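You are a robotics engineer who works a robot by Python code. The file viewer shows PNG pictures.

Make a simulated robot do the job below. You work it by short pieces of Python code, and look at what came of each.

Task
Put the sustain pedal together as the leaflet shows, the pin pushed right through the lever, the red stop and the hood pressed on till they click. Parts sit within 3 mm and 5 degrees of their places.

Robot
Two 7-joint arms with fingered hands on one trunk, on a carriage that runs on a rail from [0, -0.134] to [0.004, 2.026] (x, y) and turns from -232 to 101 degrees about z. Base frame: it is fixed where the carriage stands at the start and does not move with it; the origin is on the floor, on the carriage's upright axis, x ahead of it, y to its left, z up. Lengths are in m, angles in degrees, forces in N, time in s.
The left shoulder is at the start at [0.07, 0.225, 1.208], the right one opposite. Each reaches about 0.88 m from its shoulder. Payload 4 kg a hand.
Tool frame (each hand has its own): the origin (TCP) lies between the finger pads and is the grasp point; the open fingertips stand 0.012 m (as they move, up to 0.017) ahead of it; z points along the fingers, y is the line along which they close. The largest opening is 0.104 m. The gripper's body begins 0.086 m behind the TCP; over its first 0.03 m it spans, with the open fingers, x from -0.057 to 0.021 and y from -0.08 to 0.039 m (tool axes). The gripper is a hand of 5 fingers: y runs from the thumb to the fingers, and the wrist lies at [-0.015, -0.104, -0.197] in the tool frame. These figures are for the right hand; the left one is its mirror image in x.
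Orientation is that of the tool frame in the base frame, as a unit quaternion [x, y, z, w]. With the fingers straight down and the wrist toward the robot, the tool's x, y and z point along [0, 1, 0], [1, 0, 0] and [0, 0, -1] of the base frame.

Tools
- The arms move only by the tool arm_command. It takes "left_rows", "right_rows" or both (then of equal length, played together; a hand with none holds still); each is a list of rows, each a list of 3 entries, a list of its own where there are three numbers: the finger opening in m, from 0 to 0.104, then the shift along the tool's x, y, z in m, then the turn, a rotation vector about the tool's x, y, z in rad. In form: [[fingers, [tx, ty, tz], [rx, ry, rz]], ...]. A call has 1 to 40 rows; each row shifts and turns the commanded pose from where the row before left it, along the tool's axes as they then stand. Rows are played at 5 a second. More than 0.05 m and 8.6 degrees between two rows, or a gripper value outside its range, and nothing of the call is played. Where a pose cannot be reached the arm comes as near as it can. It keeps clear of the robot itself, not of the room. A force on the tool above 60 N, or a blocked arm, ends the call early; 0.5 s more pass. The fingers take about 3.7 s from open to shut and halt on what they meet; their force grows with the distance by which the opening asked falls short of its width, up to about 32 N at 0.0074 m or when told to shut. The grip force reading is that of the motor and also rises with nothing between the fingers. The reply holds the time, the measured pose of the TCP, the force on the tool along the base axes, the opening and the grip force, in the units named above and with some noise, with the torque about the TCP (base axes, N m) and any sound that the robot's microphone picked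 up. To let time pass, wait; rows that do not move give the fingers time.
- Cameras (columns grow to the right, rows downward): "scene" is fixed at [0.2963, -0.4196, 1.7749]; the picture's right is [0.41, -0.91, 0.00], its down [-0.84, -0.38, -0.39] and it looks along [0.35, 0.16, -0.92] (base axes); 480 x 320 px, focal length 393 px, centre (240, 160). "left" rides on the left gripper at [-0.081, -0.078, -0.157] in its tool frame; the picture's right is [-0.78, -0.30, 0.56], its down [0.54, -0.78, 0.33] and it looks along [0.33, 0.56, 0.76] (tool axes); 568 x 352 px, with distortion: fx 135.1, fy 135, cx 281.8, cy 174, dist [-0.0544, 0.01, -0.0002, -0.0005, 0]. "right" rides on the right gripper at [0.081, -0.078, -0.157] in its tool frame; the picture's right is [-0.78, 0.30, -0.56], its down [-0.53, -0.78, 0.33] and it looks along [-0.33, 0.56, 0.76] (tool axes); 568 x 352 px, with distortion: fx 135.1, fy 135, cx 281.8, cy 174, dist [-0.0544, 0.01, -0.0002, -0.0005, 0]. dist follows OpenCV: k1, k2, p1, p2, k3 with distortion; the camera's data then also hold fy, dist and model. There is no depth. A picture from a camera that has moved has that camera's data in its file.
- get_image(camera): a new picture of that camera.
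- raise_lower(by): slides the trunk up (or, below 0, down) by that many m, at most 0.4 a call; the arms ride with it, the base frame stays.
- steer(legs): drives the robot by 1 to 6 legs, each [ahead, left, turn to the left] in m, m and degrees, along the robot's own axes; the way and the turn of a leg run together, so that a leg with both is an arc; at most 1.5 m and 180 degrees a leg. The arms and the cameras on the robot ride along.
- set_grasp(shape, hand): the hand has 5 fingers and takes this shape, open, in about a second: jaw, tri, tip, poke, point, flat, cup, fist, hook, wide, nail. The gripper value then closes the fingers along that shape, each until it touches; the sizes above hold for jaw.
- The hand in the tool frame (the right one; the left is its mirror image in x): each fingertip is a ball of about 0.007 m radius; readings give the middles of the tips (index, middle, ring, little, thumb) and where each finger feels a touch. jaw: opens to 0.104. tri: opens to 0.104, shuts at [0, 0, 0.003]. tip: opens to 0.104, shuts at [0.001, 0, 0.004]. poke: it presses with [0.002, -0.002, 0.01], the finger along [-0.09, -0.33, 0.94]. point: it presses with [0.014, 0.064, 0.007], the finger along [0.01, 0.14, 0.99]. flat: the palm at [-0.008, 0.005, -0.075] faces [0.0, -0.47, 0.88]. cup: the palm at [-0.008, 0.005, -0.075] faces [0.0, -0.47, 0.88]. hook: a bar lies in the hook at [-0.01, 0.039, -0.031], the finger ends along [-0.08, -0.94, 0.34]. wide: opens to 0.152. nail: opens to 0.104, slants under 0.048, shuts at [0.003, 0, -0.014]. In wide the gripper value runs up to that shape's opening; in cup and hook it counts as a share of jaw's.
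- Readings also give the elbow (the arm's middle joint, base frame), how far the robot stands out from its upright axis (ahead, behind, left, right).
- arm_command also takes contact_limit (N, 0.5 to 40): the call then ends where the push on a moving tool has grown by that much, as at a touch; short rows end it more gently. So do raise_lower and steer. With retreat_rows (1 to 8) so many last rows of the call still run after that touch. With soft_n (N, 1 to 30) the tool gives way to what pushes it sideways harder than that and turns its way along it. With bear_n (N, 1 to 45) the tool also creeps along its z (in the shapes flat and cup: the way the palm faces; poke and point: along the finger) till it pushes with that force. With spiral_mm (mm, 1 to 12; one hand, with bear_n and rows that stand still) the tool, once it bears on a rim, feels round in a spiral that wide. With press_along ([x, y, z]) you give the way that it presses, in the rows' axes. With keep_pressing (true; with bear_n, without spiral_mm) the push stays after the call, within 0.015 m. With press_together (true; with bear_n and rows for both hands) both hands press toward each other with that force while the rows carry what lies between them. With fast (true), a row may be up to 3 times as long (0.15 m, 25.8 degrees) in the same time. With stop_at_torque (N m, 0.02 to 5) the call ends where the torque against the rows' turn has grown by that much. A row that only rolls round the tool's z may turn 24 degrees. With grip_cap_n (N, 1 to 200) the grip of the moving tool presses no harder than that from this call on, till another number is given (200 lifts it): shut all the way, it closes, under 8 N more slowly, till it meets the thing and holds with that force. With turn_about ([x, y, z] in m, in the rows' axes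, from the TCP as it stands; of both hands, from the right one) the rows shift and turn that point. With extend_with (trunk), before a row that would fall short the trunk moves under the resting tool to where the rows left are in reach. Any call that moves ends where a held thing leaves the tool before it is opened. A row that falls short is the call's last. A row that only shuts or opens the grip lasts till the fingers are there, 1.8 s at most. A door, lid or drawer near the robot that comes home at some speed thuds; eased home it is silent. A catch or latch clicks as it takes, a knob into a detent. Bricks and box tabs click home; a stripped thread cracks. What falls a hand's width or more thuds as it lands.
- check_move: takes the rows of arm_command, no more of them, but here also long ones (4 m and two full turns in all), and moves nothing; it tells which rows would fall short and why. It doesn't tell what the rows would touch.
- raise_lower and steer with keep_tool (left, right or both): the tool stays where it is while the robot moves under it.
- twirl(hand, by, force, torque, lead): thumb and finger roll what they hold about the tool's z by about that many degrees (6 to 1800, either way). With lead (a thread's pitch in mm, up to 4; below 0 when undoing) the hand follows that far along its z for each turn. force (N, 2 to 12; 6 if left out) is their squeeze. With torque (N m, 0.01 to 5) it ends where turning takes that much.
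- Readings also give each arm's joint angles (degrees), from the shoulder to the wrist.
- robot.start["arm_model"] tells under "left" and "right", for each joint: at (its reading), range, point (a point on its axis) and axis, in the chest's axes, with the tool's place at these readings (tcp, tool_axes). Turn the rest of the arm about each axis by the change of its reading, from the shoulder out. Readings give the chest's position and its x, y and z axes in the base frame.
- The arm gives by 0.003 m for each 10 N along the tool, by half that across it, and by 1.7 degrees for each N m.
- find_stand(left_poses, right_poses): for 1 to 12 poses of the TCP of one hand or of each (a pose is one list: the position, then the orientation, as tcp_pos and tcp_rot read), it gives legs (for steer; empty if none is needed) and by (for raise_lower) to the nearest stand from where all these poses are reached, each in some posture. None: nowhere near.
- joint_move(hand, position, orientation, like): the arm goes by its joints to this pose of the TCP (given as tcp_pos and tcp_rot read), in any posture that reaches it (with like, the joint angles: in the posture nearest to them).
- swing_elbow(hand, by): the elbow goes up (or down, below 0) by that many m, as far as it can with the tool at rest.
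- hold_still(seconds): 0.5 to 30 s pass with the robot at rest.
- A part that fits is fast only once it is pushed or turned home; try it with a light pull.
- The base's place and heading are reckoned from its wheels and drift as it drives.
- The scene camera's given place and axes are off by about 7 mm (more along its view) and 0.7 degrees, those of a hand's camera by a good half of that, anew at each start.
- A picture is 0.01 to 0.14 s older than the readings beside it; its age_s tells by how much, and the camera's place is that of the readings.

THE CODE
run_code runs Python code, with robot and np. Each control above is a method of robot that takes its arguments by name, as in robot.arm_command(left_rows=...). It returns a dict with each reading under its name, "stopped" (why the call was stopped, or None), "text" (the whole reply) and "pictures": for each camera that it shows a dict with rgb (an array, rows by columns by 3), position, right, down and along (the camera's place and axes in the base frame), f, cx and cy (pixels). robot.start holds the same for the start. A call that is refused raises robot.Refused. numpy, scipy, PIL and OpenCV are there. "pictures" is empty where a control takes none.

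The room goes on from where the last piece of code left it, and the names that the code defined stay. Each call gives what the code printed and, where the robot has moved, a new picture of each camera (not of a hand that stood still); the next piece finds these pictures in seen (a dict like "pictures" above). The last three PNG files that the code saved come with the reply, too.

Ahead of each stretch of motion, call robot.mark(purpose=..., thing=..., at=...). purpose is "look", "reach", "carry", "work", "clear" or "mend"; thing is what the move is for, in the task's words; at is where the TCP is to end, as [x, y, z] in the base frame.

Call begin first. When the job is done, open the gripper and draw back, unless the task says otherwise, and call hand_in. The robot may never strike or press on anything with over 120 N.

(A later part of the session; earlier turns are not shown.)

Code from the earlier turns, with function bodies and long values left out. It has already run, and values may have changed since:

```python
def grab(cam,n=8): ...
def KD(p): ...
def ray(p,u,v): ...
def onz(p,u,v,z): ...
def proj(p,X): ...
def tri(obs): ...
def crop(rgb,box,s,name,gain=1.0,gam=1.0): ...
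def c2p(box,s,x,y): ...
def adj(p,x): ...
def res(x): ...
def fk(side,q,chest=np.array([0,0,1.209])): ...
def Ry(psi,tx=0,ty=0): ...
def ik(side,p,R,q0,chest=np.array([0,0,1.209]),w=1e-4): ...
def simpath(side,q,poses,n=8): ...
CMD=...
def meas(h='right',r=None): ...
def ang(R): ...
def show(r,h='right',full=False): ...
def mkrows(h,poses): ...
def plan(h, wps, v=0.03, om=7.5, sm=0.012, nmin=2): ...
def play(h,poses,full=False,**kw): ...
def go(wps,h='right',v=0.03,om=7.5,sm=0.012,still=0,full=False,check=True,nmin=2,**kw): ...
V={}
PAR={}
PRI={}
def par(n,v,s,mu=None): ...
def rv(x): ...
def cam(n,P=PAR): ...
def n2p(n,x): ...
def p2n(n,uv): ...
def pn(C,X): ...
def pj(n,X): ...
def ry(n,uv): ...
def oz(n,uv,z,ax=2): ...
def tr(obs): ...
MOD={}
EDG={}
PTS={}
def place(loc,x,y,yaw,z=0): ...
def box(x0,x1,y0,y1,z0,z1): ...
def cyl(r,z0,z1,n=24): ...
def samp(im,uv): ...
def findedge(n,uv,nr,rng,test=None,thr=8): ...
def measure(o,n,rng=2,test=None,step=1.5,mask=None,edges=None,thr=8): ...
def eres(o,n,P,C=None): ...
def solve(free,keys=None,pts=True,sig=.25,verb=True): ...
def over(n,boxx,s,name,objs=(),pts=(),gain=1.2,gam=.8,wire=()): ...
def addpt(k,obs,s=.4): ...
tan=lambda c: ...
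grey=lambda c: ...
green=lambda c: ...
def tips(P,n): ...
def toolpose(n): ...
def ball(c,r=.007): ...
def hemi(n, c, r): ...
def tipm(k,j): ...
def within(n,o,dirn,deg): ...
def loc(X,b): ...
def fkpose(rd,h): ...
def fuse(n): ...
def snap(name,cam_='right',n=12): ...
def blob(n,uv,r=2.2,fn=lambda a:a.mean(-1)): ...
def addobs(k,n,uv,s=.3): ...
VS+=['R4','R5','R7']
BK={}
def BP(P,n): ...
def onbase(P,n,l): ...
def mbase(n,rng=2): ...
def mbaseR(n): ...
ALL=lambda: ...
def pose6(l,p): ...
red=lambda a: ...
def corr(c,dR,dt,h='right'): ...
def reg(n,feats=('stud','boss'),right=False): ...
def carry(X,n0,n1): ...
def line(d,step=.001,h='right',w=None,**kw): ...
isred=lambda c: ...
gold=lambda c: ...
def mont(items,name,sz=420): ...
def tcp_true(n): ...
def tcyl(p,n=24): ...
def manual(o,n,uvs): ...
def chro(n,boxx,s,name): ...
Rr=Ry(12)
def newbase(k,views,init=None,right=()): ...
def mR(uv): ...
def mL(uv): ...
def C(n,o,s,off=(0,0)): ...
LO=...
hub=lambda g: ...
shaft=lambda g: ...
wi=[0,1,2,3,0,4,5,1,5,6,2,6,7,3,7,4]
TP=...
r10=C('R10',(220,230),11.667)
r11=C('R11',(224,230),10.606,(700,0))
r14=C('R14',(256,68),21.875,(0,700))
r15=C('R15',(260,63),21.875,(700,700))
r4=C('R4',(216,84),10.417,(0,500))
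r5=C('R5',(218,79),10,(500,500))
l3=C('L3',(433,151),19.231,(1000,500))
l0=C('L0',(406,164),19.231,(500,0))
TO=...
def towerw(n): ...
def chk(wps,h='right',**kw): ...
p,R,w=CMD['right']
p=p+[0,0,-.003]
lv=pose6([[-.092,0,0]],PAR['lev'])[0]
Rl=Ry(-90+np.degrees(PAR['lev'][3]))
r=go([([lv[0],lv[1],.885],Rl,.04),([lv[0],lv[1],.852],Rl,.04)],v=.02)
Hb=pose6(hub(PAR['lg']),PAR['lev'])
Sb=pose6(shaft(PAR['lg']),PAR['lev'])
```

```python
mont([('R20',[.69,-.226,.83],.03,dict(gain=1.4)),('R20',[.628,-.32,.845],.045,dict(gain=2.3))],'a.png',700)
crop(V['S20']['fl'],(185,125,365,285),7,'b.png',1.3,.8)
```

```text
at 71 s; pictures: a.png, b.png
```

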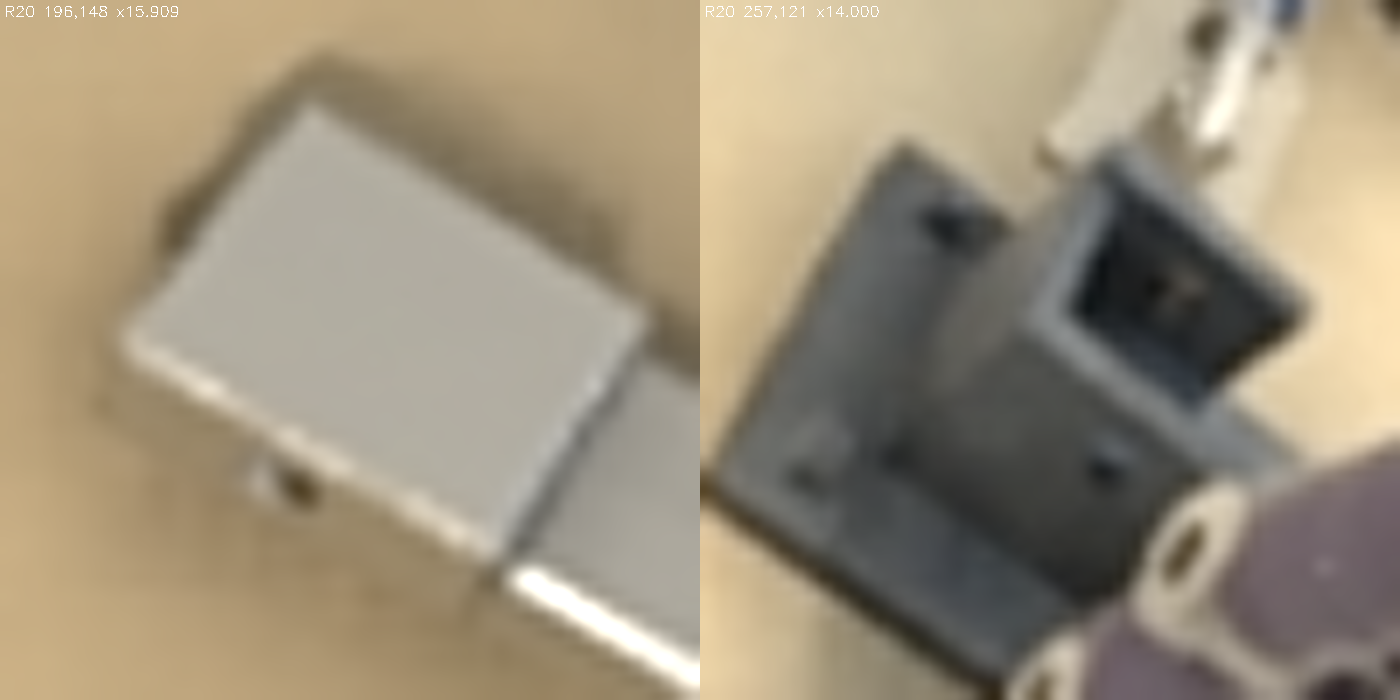

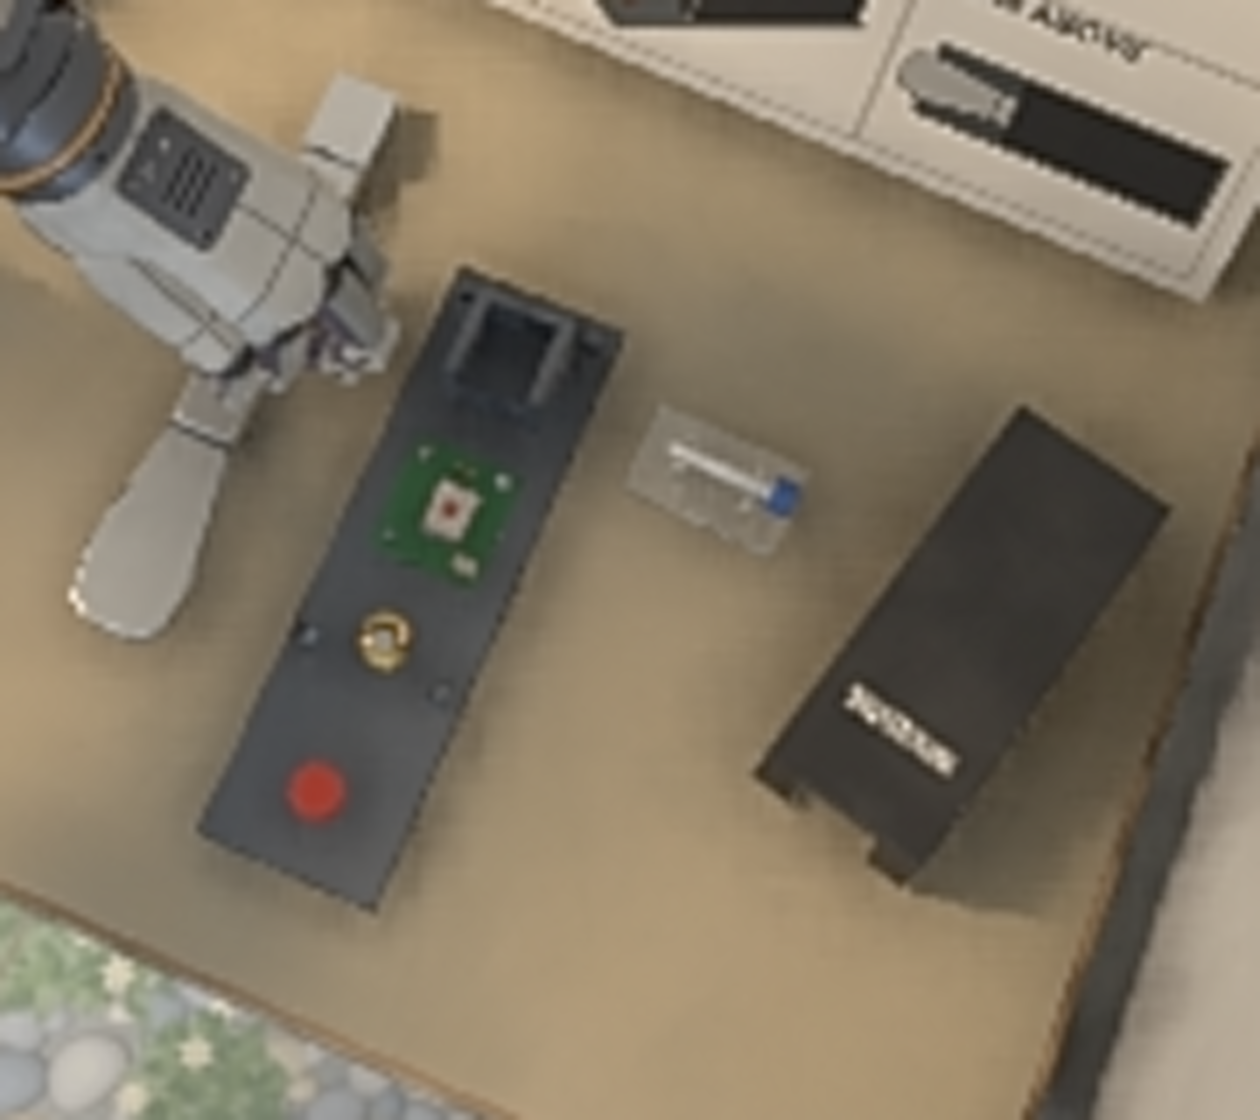

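```python
import time;t0=time.time()
for n in('R20','S20'):cam(n);VS.append(n);BK[n]='b20'
PRI['v_S20'][1][:]=1e-4
par('b20',PAR['base'][:3],[.003,.003,.02])
ra=C('R20',(196,148),15.909);rb=C('R20',(257,121),14,(700,0))
for k,o in{'l_hFL':ra(118,342),'l_hFR':ra(308,95),'l_hNR':ra(652,318),'l_hNL':ra(495,565),'t_Lof':rb(1020,325),'t_Rof':rb(1122,142),'t_Ron':rb(1312,295),'t_hLo':rb(1108,462),'t_hRi':rb(1175,292),'t_Lofb':rb(885,458)}.items():addobs(k,*o,.35)
PTS['l_holeL']=(lambda P,n:pose6([[0,P['lg'][2],0]],P['lev']),[]);addobs('l_holeL',*ra(283,480),.35)
PTS['l_hFLb']=(lambda P,n:pose6([[P['lg'][1],P['lg'][2],-P['lg'][3]]],P['lev']),[]);addobs('l_hFLb',*ra(100,410),.7)
PTS['l_hole']=(PTS['l_hole'][0],[(n,x,.8) for n,x,s in PTS['l_hole'][1]])
PRI['zt']=(np.array([.820]),np.array([.0005]))
mbase('S20');mbase('R20',3);measure('hood','R20',3,lambda a,b:a.max()<60 and b.mean()>60);measure('hood','S20',2,lambda a,b:a.max()<60 and tan(b))
use=['S0','L0','R0','R1','R2','R3','L3','R4','R5','R7','R8','R10','R11','R14','R15','R20','S20']
ek=[k for k in EDG if k[1] in use and k[0] in('base','baseR','hood','idx','thb','pcb')]
pk=[k for k in PTS if k not in('hA','hB','hbtn','hcon')]
sv={k:PTS[k] for k in pk}
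for k in pk:PTS[k]=(PTS[k][0],[o for o in PTS[k][1] if o[0] in use])
s=solve(['m_left','m_right','m_scene','odo','zt','base','b20','pcb','rt','hood','feat','lev','lg','tw']+['v_'+n for n in use]+['p_'+k for k in pk if 'p_'+k in PAR],ek,pts=pk,verb=False)
for k in('m_right','zt','base','b20','hood','feat','lev','lg','tw'):print(k,PAR[k].round(4))
for n in use:print(n,PAR['v_'+n].round(4))
print(time.time()-t0,'err',tcp_true('R20')[0]-CMD['right'][0])
Hb=pose6(hub(PAR['lg']),PAR['lev']);Sb=pose6(shaft(PAR['lg']),PAR['lev'])
over('R20',(185,105,325,235),10,'a.png',['base'],wire=[Hb[wi],Sb[wi]]+towerw('R20'),gain=1.6)
```

```text
m_right [ 0.0015 -0.001  -0.0004 -0.0043  0.0059  0.0021 -0.188  -0.7391]
zt [0.8207]
base [ 0.541  -0.3198 -0.0001  0.2318  0.0669  0.0066  0.0084]
b20 [ 0.5413 -0.32   -0.0019]
hood [ 0.5916 -0.5055 -0.2456  0.1565  0.0636  0.0418]
feat [-0.0882  0.0125 -0.0311  0.018   0.024   0.0133]
lev [ 0.6918 -0.2264  0.8296 -0.0001 -0.0001 -0.0016]
lg [0.0172 0.0151 0.0128 0.0085 0.0085 0.1346 0.0093 0.0035]
tw [0.064  0.0988 0.0181 0.0136 0.0422 0.0789 0.0325 0.0949 0.0381 0.0205]
S0 [-0.      0.      0.0001  0.0001  0.      0.    ]
L0 [ 0.0001 -0.0001 -0.0002 -0.0003 -0.0003 -0.    ]
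R0 [ 0.0003  0.     -0.     -0.0003 -0.0008 -0.0002]
R1 [-0.0003  0.0002 -0.0006  0.001   0.0012 -0.0002]
R2 [ 0.0002 -0.0001 -0.0001  0.0001 -0.0005  0.0001]
R3 [ 0.0002 -0.     -0.0002 -0.0002 -0.0003 -0.0012]
L3 [-0.0001  0.0002  0.0001  0.0004  0.0006  0.0003]
R4 [-0.0004  0.0003  0.0008 -0.0005  0.001  -0.    ]
R5 [-0.0003 -0.0001  0.0008 -0.001  -0.0007 -0.0006]
R7 [ 0.0002 -0.0007 -0.0007 -0.0013 -0.0004  0.0002]
R8 [ 0.     -0.0007 -0.0001 -0.0007  0.0001  0.0002]
R10 [-0.0001 -0.0001 -0.0003 -0.0002  0.0004  0.0004]
R11 [-0.0002  0.0004 -0.0006  0.0005  0.0004  0.0002]
R14 [ 0.0001  0.      0.0006  0.0008 -0.0001 -0.0005]
R15 [-0.0003  0.0001  0.0001  0.0007  0.0006 -0.    ]
R20 [ 0.0005  0.0006  0.0001  0.0002 -0.0003  0.0009]
S20 [ 0. -0. -0. -0. -0. -0.]
16.02066707611084 err [ 0.00242561  0.00040252 -0.00061709]
at 71 s; pictures: a.png
```

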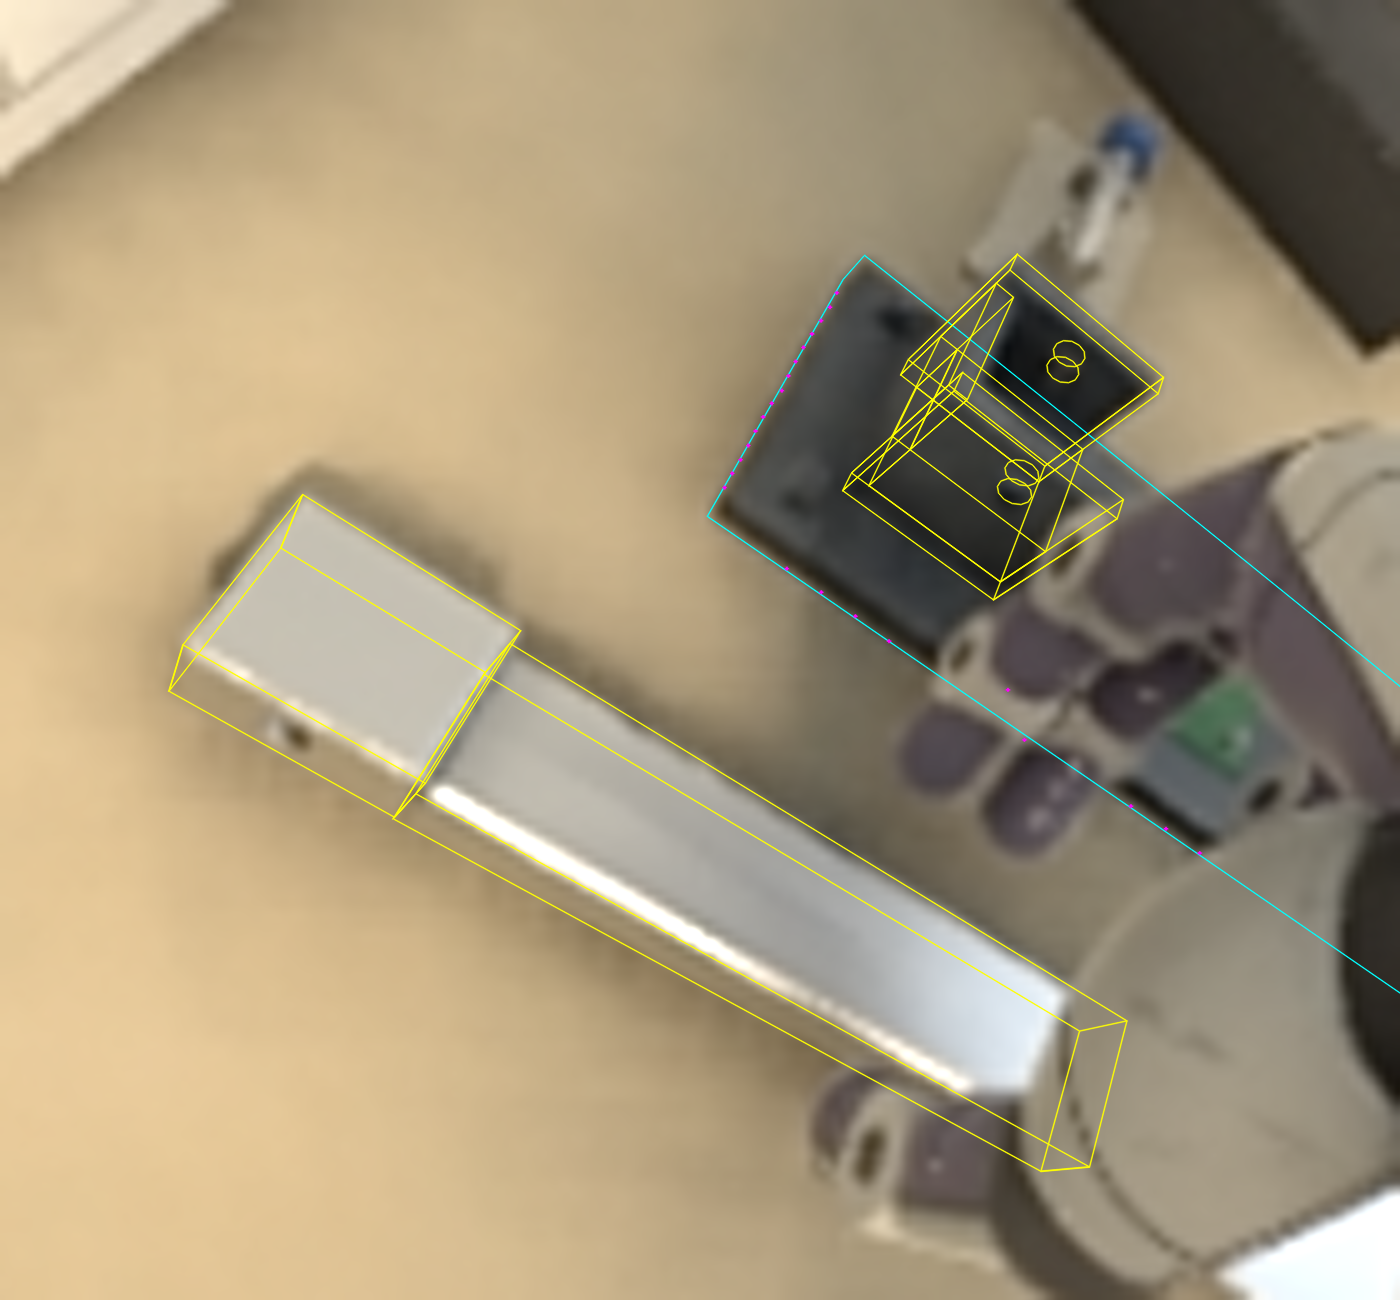

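```python
Rl=Ry(-90)
t=np.array([.600,-.2266,.8335])
r=go([(t,Rl,None)],v=.005,contact_limit=3)
p,R,w=CMD['right']
r=play('right',[(p,R,0.)]*2,grip_cap_n=20);print(r['right_fingertips'])
snap('R21');over('R21',(185,105,325,235),10,'a.png',wire=[Hb[wi],Sb[wi]],gain=1.6)
```

```text
t 73.0 stop None pos [ 0.6032 -0.2274  0.8327] zyx [-90.     0.11   0.11] F [0.4, 0.2, 0.9] T [0.05, 0.01, 0.03] w 0.0389 ff 0.0 elb [0.2811, -0.1652, 0.9419]
    right joints allow a turn about the tool's z of: [80.0, -230.0]
    stops so far: 1
t 74.7 stop None pos [ 0.6033 -0.2273  0.8325] zyx [-89.89   0.11   0.11] F [0.0, 0.2, 0.8] T [0.04, 0.02, 0.01] w 0.0198 ff 20.4 elb [0.281, -0.1629, 0.9425]
    left_mean force: [0.08, -0.13, -0.03]
    right_mean force: [0.03, -0.02, -0.05]
    right_touch: [[0.0092, 0.0128, 0.0036], [-0.0094, 0.013, 0.004], -, -, [-0.0002, -0.0131, 0.0025]]
    right joints allow a turn about the tool's z of: [80.0, -230.0]
    stops so far: 1
[[0.0097, 0.0165, 0.0041], [-0.0084, 0.0169, 0.0046], [-0.0251, -0.0083, -0.0627], [-0.0357, -0.0076, -0.0674], [0.0005, -0.0187, 0.0032]]
at 75 s; pictures: scene, right, a.png
```

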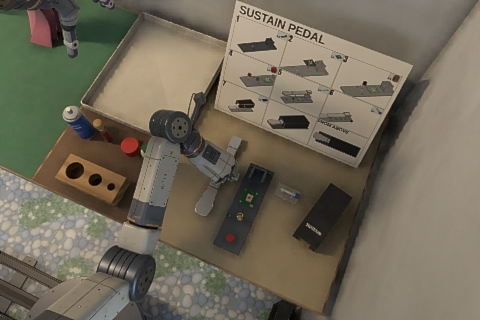

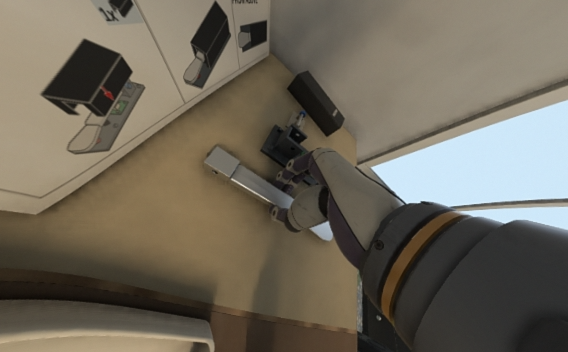

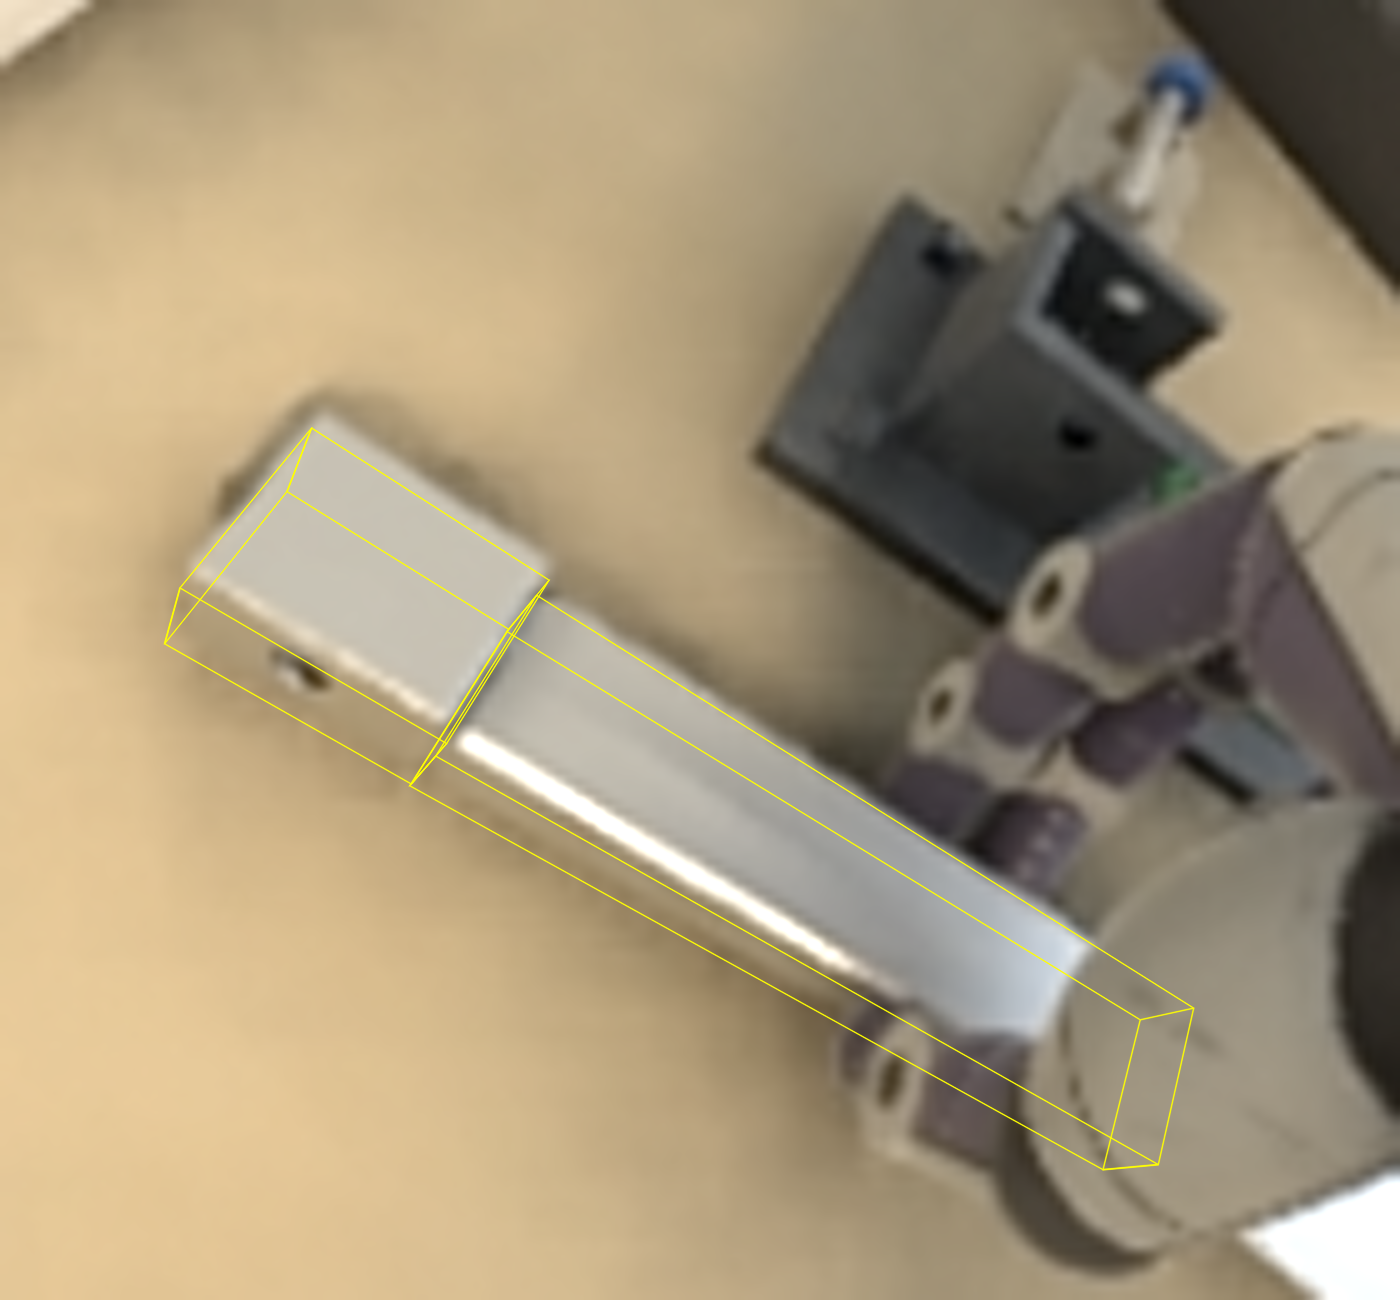

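```python
p,R,w=CMD['right']
t2=np.array([.526,-.3195,.884])
robot.mark(purpose='carry',thing='lever',at=[.531,-.32,.857])
r=go([(p+[0,0,.052],Rl,None),(t2,Rl,None)],v=.016,sm=.01,still=2)
print(r['right_fingertips'],r['right_joint angles'])
snap('R22');snap('S22','scene');snap('L22','left')
for n in('R22','S22','L22','R21'):cam(n);VS.append(n);BK[n]='b20'
PRI['v_S22'][1][:]=1e-4
over('R22',(185,105,325,245),10,'a.png',['base'],wire=[carry(Hb,'R21','R22')[wi]]+towerw('R22'),gain=1.6)
crop(V['S22']['fl'],(190,150,310,270),10,'b.png',1.4,.8)
```

```text
t 77.8 stop None pos [ 0.5279 -0.3199  0.8818] zyx [-89.89   0.11   0.11] F [0.4, 0.3, -1.6] T [-0.03, 0.04, 0.01] w 0.0198 ff 20.3 elb [0.2381, -0.2013, 0.9157]
    left_mean force: [0.07, -0.08, -0.03]
    right_mean force: [0.08, -0.14, -1.02]
    right_touch: [[0.0088, 0.0132, 0.004], [-0.0084, 0.0134, 0.0035], -, -, [0.0008, -0.0127, 0.003]]
    right joints allow a turn about the tool's z of: [130.0, -280.0]
    stops so far: 1
[[0.0097, 0.0165, 0.0041], [-0.0084, 0.0169, 0.0046], [-0.0244, -0.0035, -0.066], [-0.0367, -0.0061, -0.0704], [0.0005, -0.0187, 0.0032]] [26.3, 7.8, 3.2, 97.5, -35.0, -115.4, 66.0]
at 78 s; pictures: scene, right, a.png, b.png
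```

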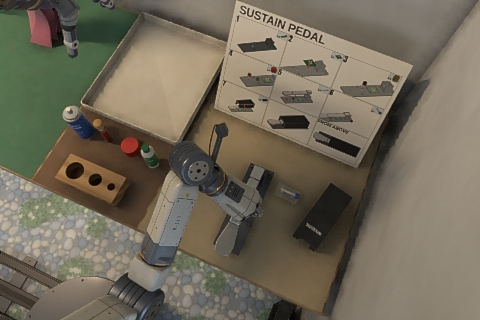

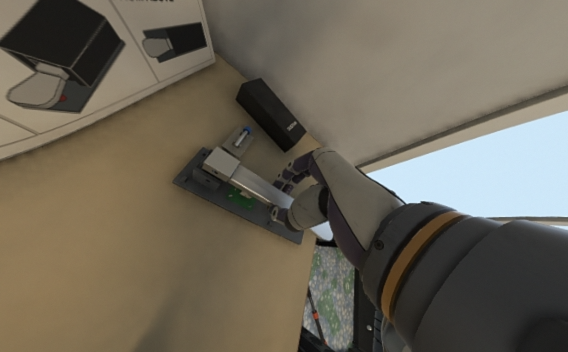

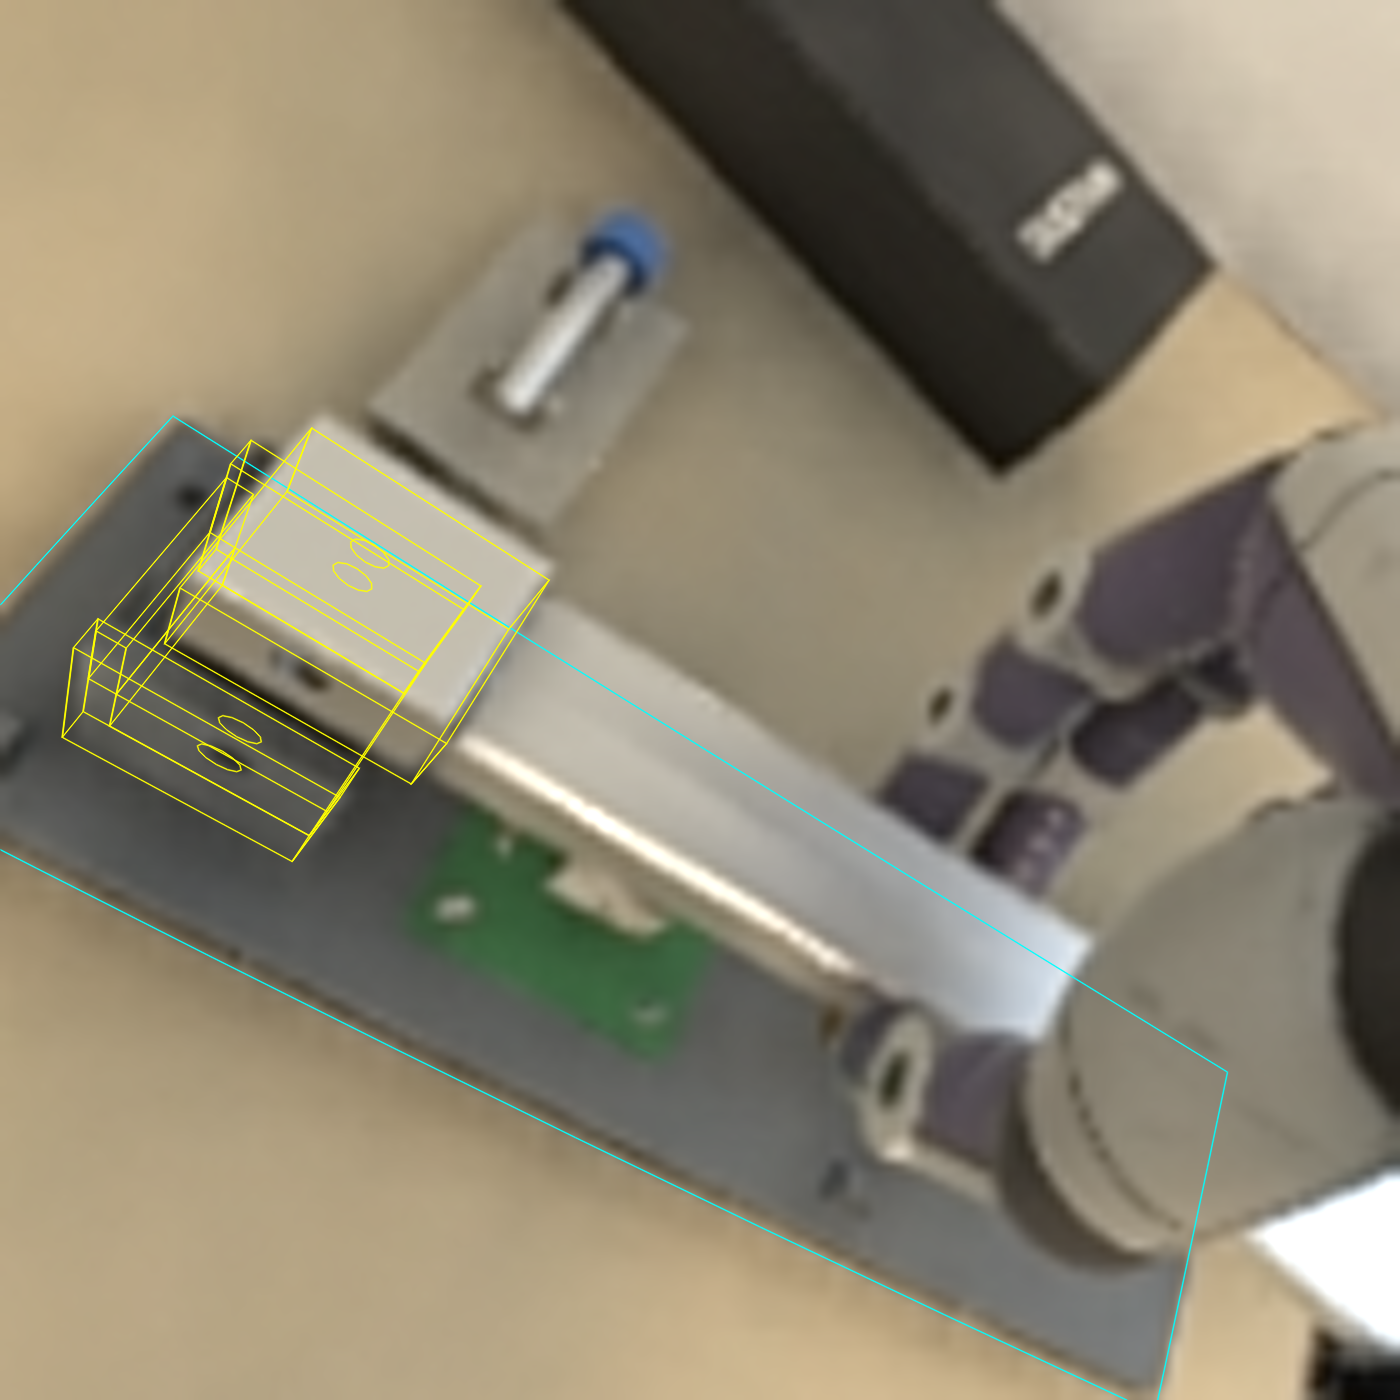

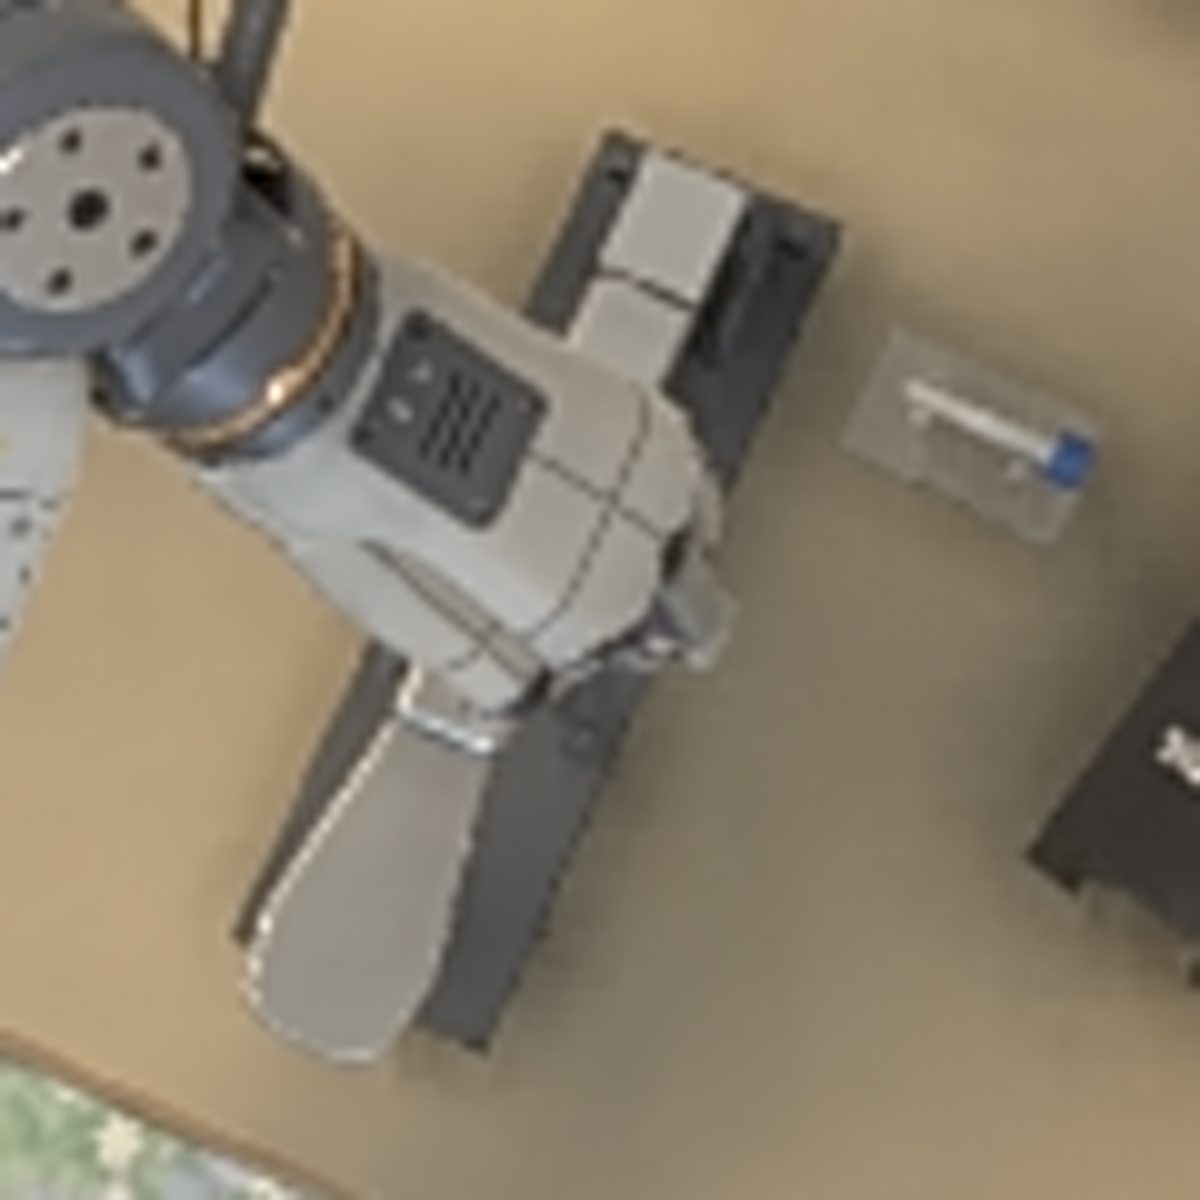

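```python
HL={}
def LPose(P,n): return P[HL.get(n,'lev')]
par('pad',[-.189,.021,-.208,.017,-.216,.009,-.0005],[.004,.002,.004,.003,.004,.003,.001])
MOD['hubtop']=lambda P,n:pose6(hub(P['lg'])[4:],LPose(P,n))
MOD['shtop']=lambda P,n:pose6(shaft(P['lg'])[4:],LPose(P,n))
def padl(P):
    a=P['pad'];g=P['lg'];return [[x,s*y,a[6]] for x,y in((-g[5],g[2]),(a[0],a[1]),(a[2],a[3]),(a[4],a[5])) for s in(1,-1)]
MOD['pad']=lambda P,n:pose6(padl(P),LPose(P,n))
lite=lambda a,b:a.mean()>105 and a[0]<a[2]*1.25
for it in range(2):
    for n in('S0','L0','R3','R4','R5','R10','R11','R14','R15','R20'):
        for o in('hubtop','shtop','pad'):
            if n=='R20' and o!='hubtop':continue
            measure(o,n,2,lite,step=1.5,thr=5)
    solve(['lev','lg','pad'],[k for k in EDG if k[0] in('hubtop','shtop','pad')],pts=[k for k in PTS if k.startswith('l_')],sig=.35,verb=it)
def regb(n,tw=False):
    for it in range(2):
        mbase(n,2.5 if it==0 else 1.5);measure('hood',n,2,lambda a,b:a.max()<60 and b.mean()>60)
        solve(['v_'+n],[('base',n),('hood',n)],pts=False,verb=False)
    print(n,PAR['v_'+n].round(4))
regb('R22');regb('L22');regb('R21')
c=carry(PAR['lev'][:3],'R21','R22')[0]
par('h22',np.r_[c+[0,-.001,0],0,0,0],[.003,.003,.001,.03,.03,.08])
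for n in('R22','S22','L22'):HL[n]='h22'
def mlev(n,rng=2):
    def vis(uv):
        x=oz(n,uv,LPose(PAR,n)[2])[0]-LPose(PAR,n)[0]
        return x>{'R':-.07,'S':-.03,'L':-.03}[n[0]] or (n[0]!='R' and x<-.14)
    return [measure(o,n,rng,lambda a,b:lite(a,b) and b.mean()<a.mean()-8,step=1.2,thr=5,mask=vis) for o in('hubtop','shtop','pad')]
for it in range(3):
    for n in('R22','S22'):mlev(n)
    solve(['h22'],[k for k in EDG if k[0] in('hubtop','shtop','pad') and k[1] in HL],pts=False,sig=.3,verb=it==2)
print('target',onbase(PAR,'R22',[PAR['tw'][5],0,PAR['tw'][6]]),PAR['b20'])
over('R22',(170,125,310,245),9,'a.png',['base','hubtop','shtop'],gain=1.6)
over('S22',(205,150,285,265),10,'b.png',['base','hubtop','shtop','pad'],gain=1.6)
over('L22',(400,120,568,260),7,'c.png',['base','hubtop','shtop','pad'],gain=1.6)
```

```text
lev [ 0.6919 -0.2264  0.8291  0.0009 -0.0007 -0.0052] +- [0.0004 0.     0.0005 0.0003 0.0004 0.0027]
lg [0.0171 0.015  0.0124 0.0084 0.0089 0.1358 0.0087 0.0036] +- [0.0004 0.0004 0.     0.0009 0.0005 0.0004 0.0007 0.0005]
pad [-0.1894  0.0203 -0.2098  0.0168 -0.2141  0.0094 -0.0006] +- [0.0004 0.     0.0004 0.0001 0.0004 0.0002 0.0005]
R22 [ 0.0008 -0.0002  0.0001  0.0014 -0.0004 -0.0006]
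L22 [ 0.0005 -0.0002  0.     -0.0008 -0.0017  0.0007]
R21 [-0.0003  0.0007 -0.0007  0.0012  0.0003  0.0004]
h22 [ 0.618  -0.3211  0.8781 -0.0166  0.0031 -0.103 ] +- [0.0002 0.0003 0.0004 0.0077 0.0183 0.0135]
target [[ 0.62021426 -0.32016357  0.85318169]] [ 0.54129064 -0.32001159 -0.00192565]
at 78 s; pictures: a.png, b.png, c.png
```

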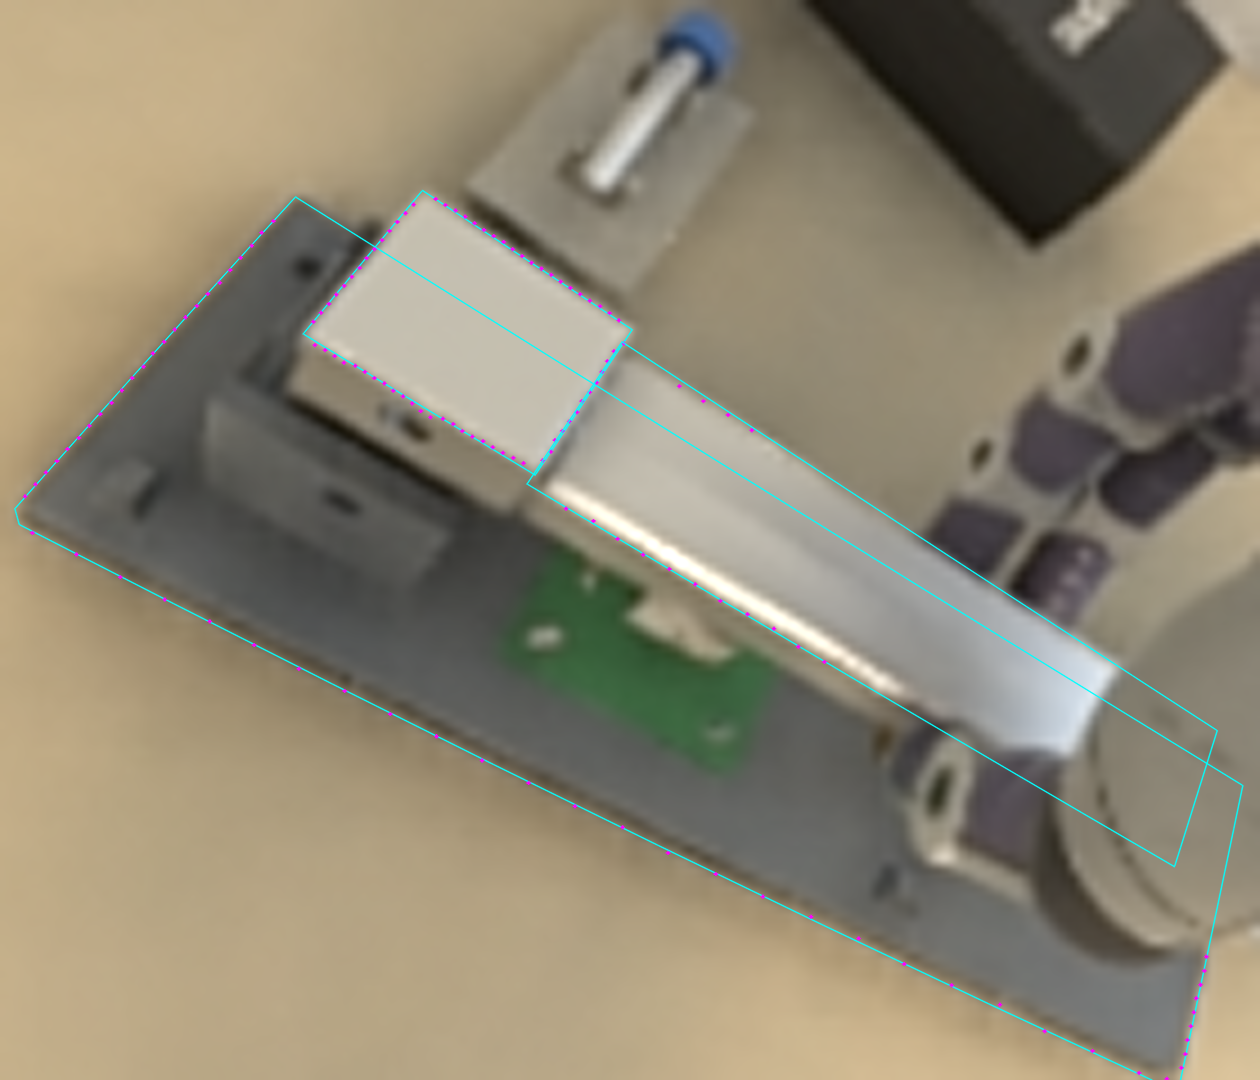

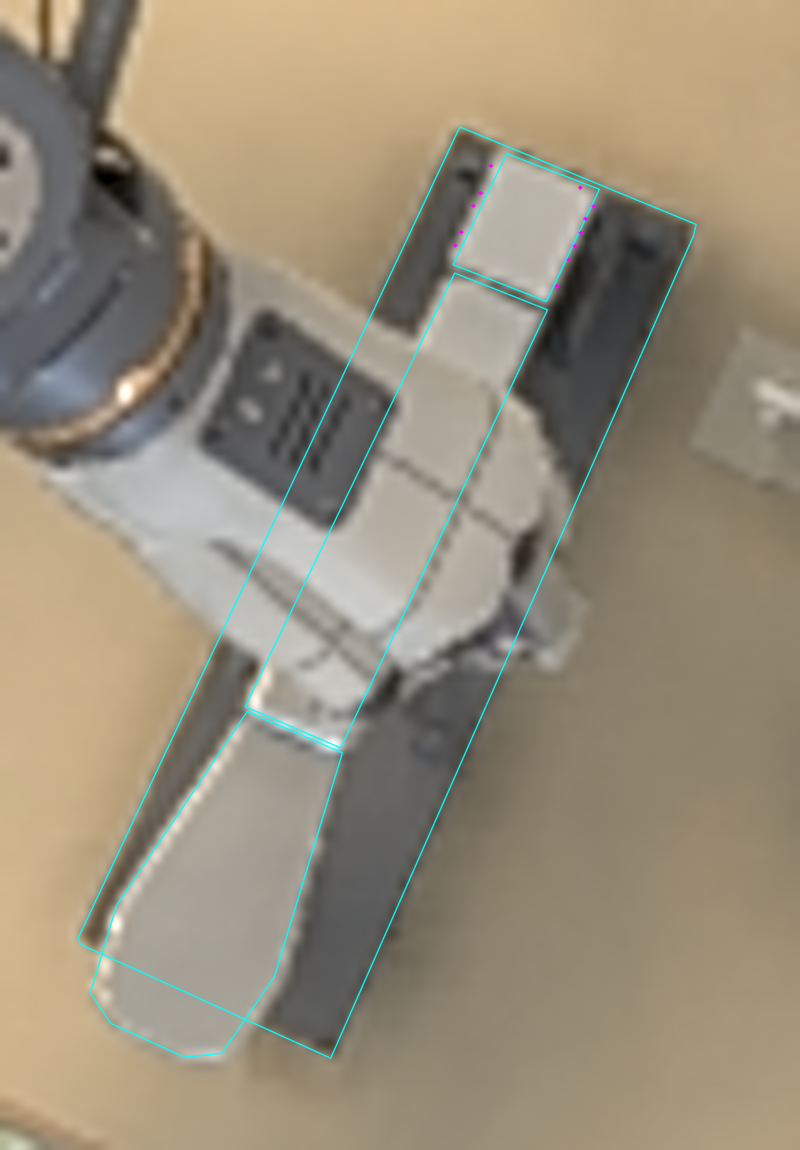

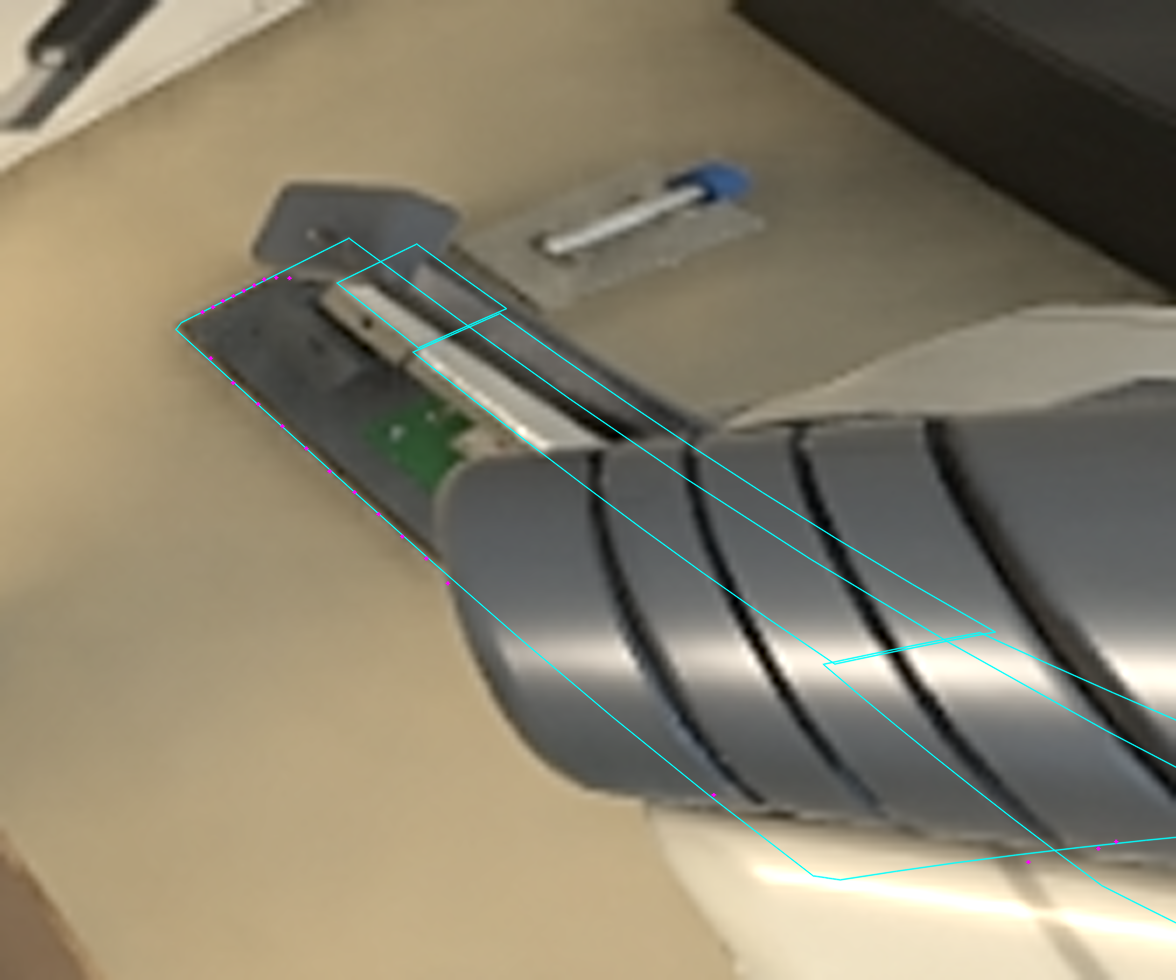

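```python
par('hw',[.0128],.001)
MOD['hubtop']=lambda P,n:pose6(np.array(hub(P['lg'])[4:])*[1,P['hw'][0]/P['lg'][2],1],LPose(P,n))
solve(['lev','lg','pad','hw'],[k for k in EDG if k[0] in('hubtop','shtop','pad') and k[1] not in HL],pts=[k for k in PTS if k.startswith('l_')],sig=.35)
for n in('R20','R10','R11','S0'):
    e=eres('hubtop',n,PAR);i,j=EDG[('hubtop',n)][:2];print(n,{(int(a),int(b)):round(float(np.median(e[(i==a)&(j==b)])),2) for a,b in set(zip(i,j))})
lite=lambda a,b:a.mean()>80 and a[0]<a[2]*1.3
def mlev(n,rng=2):
    def vis(uv):
        x=oz(n,uv,LPose(PAR,n)[2])[0]-LPose(PAR,n)[0]
        return x>{'R':-.07,'S':-.03,'L':-.03}[n[0]] or (n[0]!='R' and x<-.14)
    return [measure(o,n,rng,lite,step=1.2,thr=5,mask=vis) for o in('hubtop','shtop','pad')]
addobs('t_hLo','R22',c2p((170,125),9,341,501),.2);addobs('t_Lof','R22',c2p((170,125),9,208,398),.4)
solve(['v_R22'],[('base','R22'),('hood','R22')],pts=['t_hLo','t_Lof'],sig=.5);print(PAR['v_R22'].round(4))
PTS['l_holeL']=(lambda P,n:pose6([[0,P['hw'][0],0]],LPose(P,n)),PTS['l_holeL'][1]);addobs('l_holeL','R22',c2p((170,125),9,405,425),.25)
PRI['h22'][1][:]=[.003,.003,.0006,.03,.01,.05]
for it in range(3):
    for n in('R22','S22'):mlev(n)
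    solve(['h22'],[k for k in EDG if k[0] in('hubtop','shtop','pad') and k[1] in HL],pts=['l_holeL'],sig=.35,verb=it==2)
mbase('S22');e=eres('base','S22',PAR);print('scene base residual',np.median(e))
over('S22',(205,150,285,265),10,'b.png',['base','hubtop','shtop','pad'],gain=1.6)
over('R22',(180,135,250,205),15,'a.png',['hubtop'],wire=[pose6(hub(PAR['lg']),PAR['h22'])[wi]]+towerw('R22')[::4],gain=1.8)
```

```text
lev [ 0.6919 -0.2264  0.829   0.0011 -0.0006 -0.0014] +- [0.0004 0.     0.0005 0.0003 0.0004 0.0026]
lg [0.017  0.0151 0.0122 0.0085 0.0088 0.1359 0.0087 0.0037] +- [0.0004 0.0004 0.     0.0009 0.0005 0.0004 0.0007 0.0005]
pad [-0.1892  0.0203 -0.2098  0.0168 -0.2141  0.0094 -0.0006] +- [0.0004 0.     0.0004 0.0001 0.0004 0.0002 0.0005]
hw [0.0131] +- [0.]
R20 {(1, 0): 0.05, (3, 2): 0.43, (0, 3): -0.36, (2, 1): -0.11}
R10 {(1, 0): 0.23, (3, 2): -0.2, (0, 3): -0.1, (2, 1): -0.05}
R11 {(1, 0): 0.11, (3, 2): -0.06, (0, 3): 0.11, (2, 1): -0.08}
S0 {(1, 0): -0.02, (3, 2): 0.0, (0, 3): -1.77, (2, 1): -0.09}
[ 0.0007  0.0001 -0.      0.0005 -0.0007 -0.0001]
h22 [ 0.6178 -0.3197  0.8787 -0.007   0.      0.0079] +- [0.0001 0.0002 0.0003 0.0016 0.0046 0.0095]
scene base residual -0.12251675128750497
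at 78 s; pictures: b.png, a.png
```

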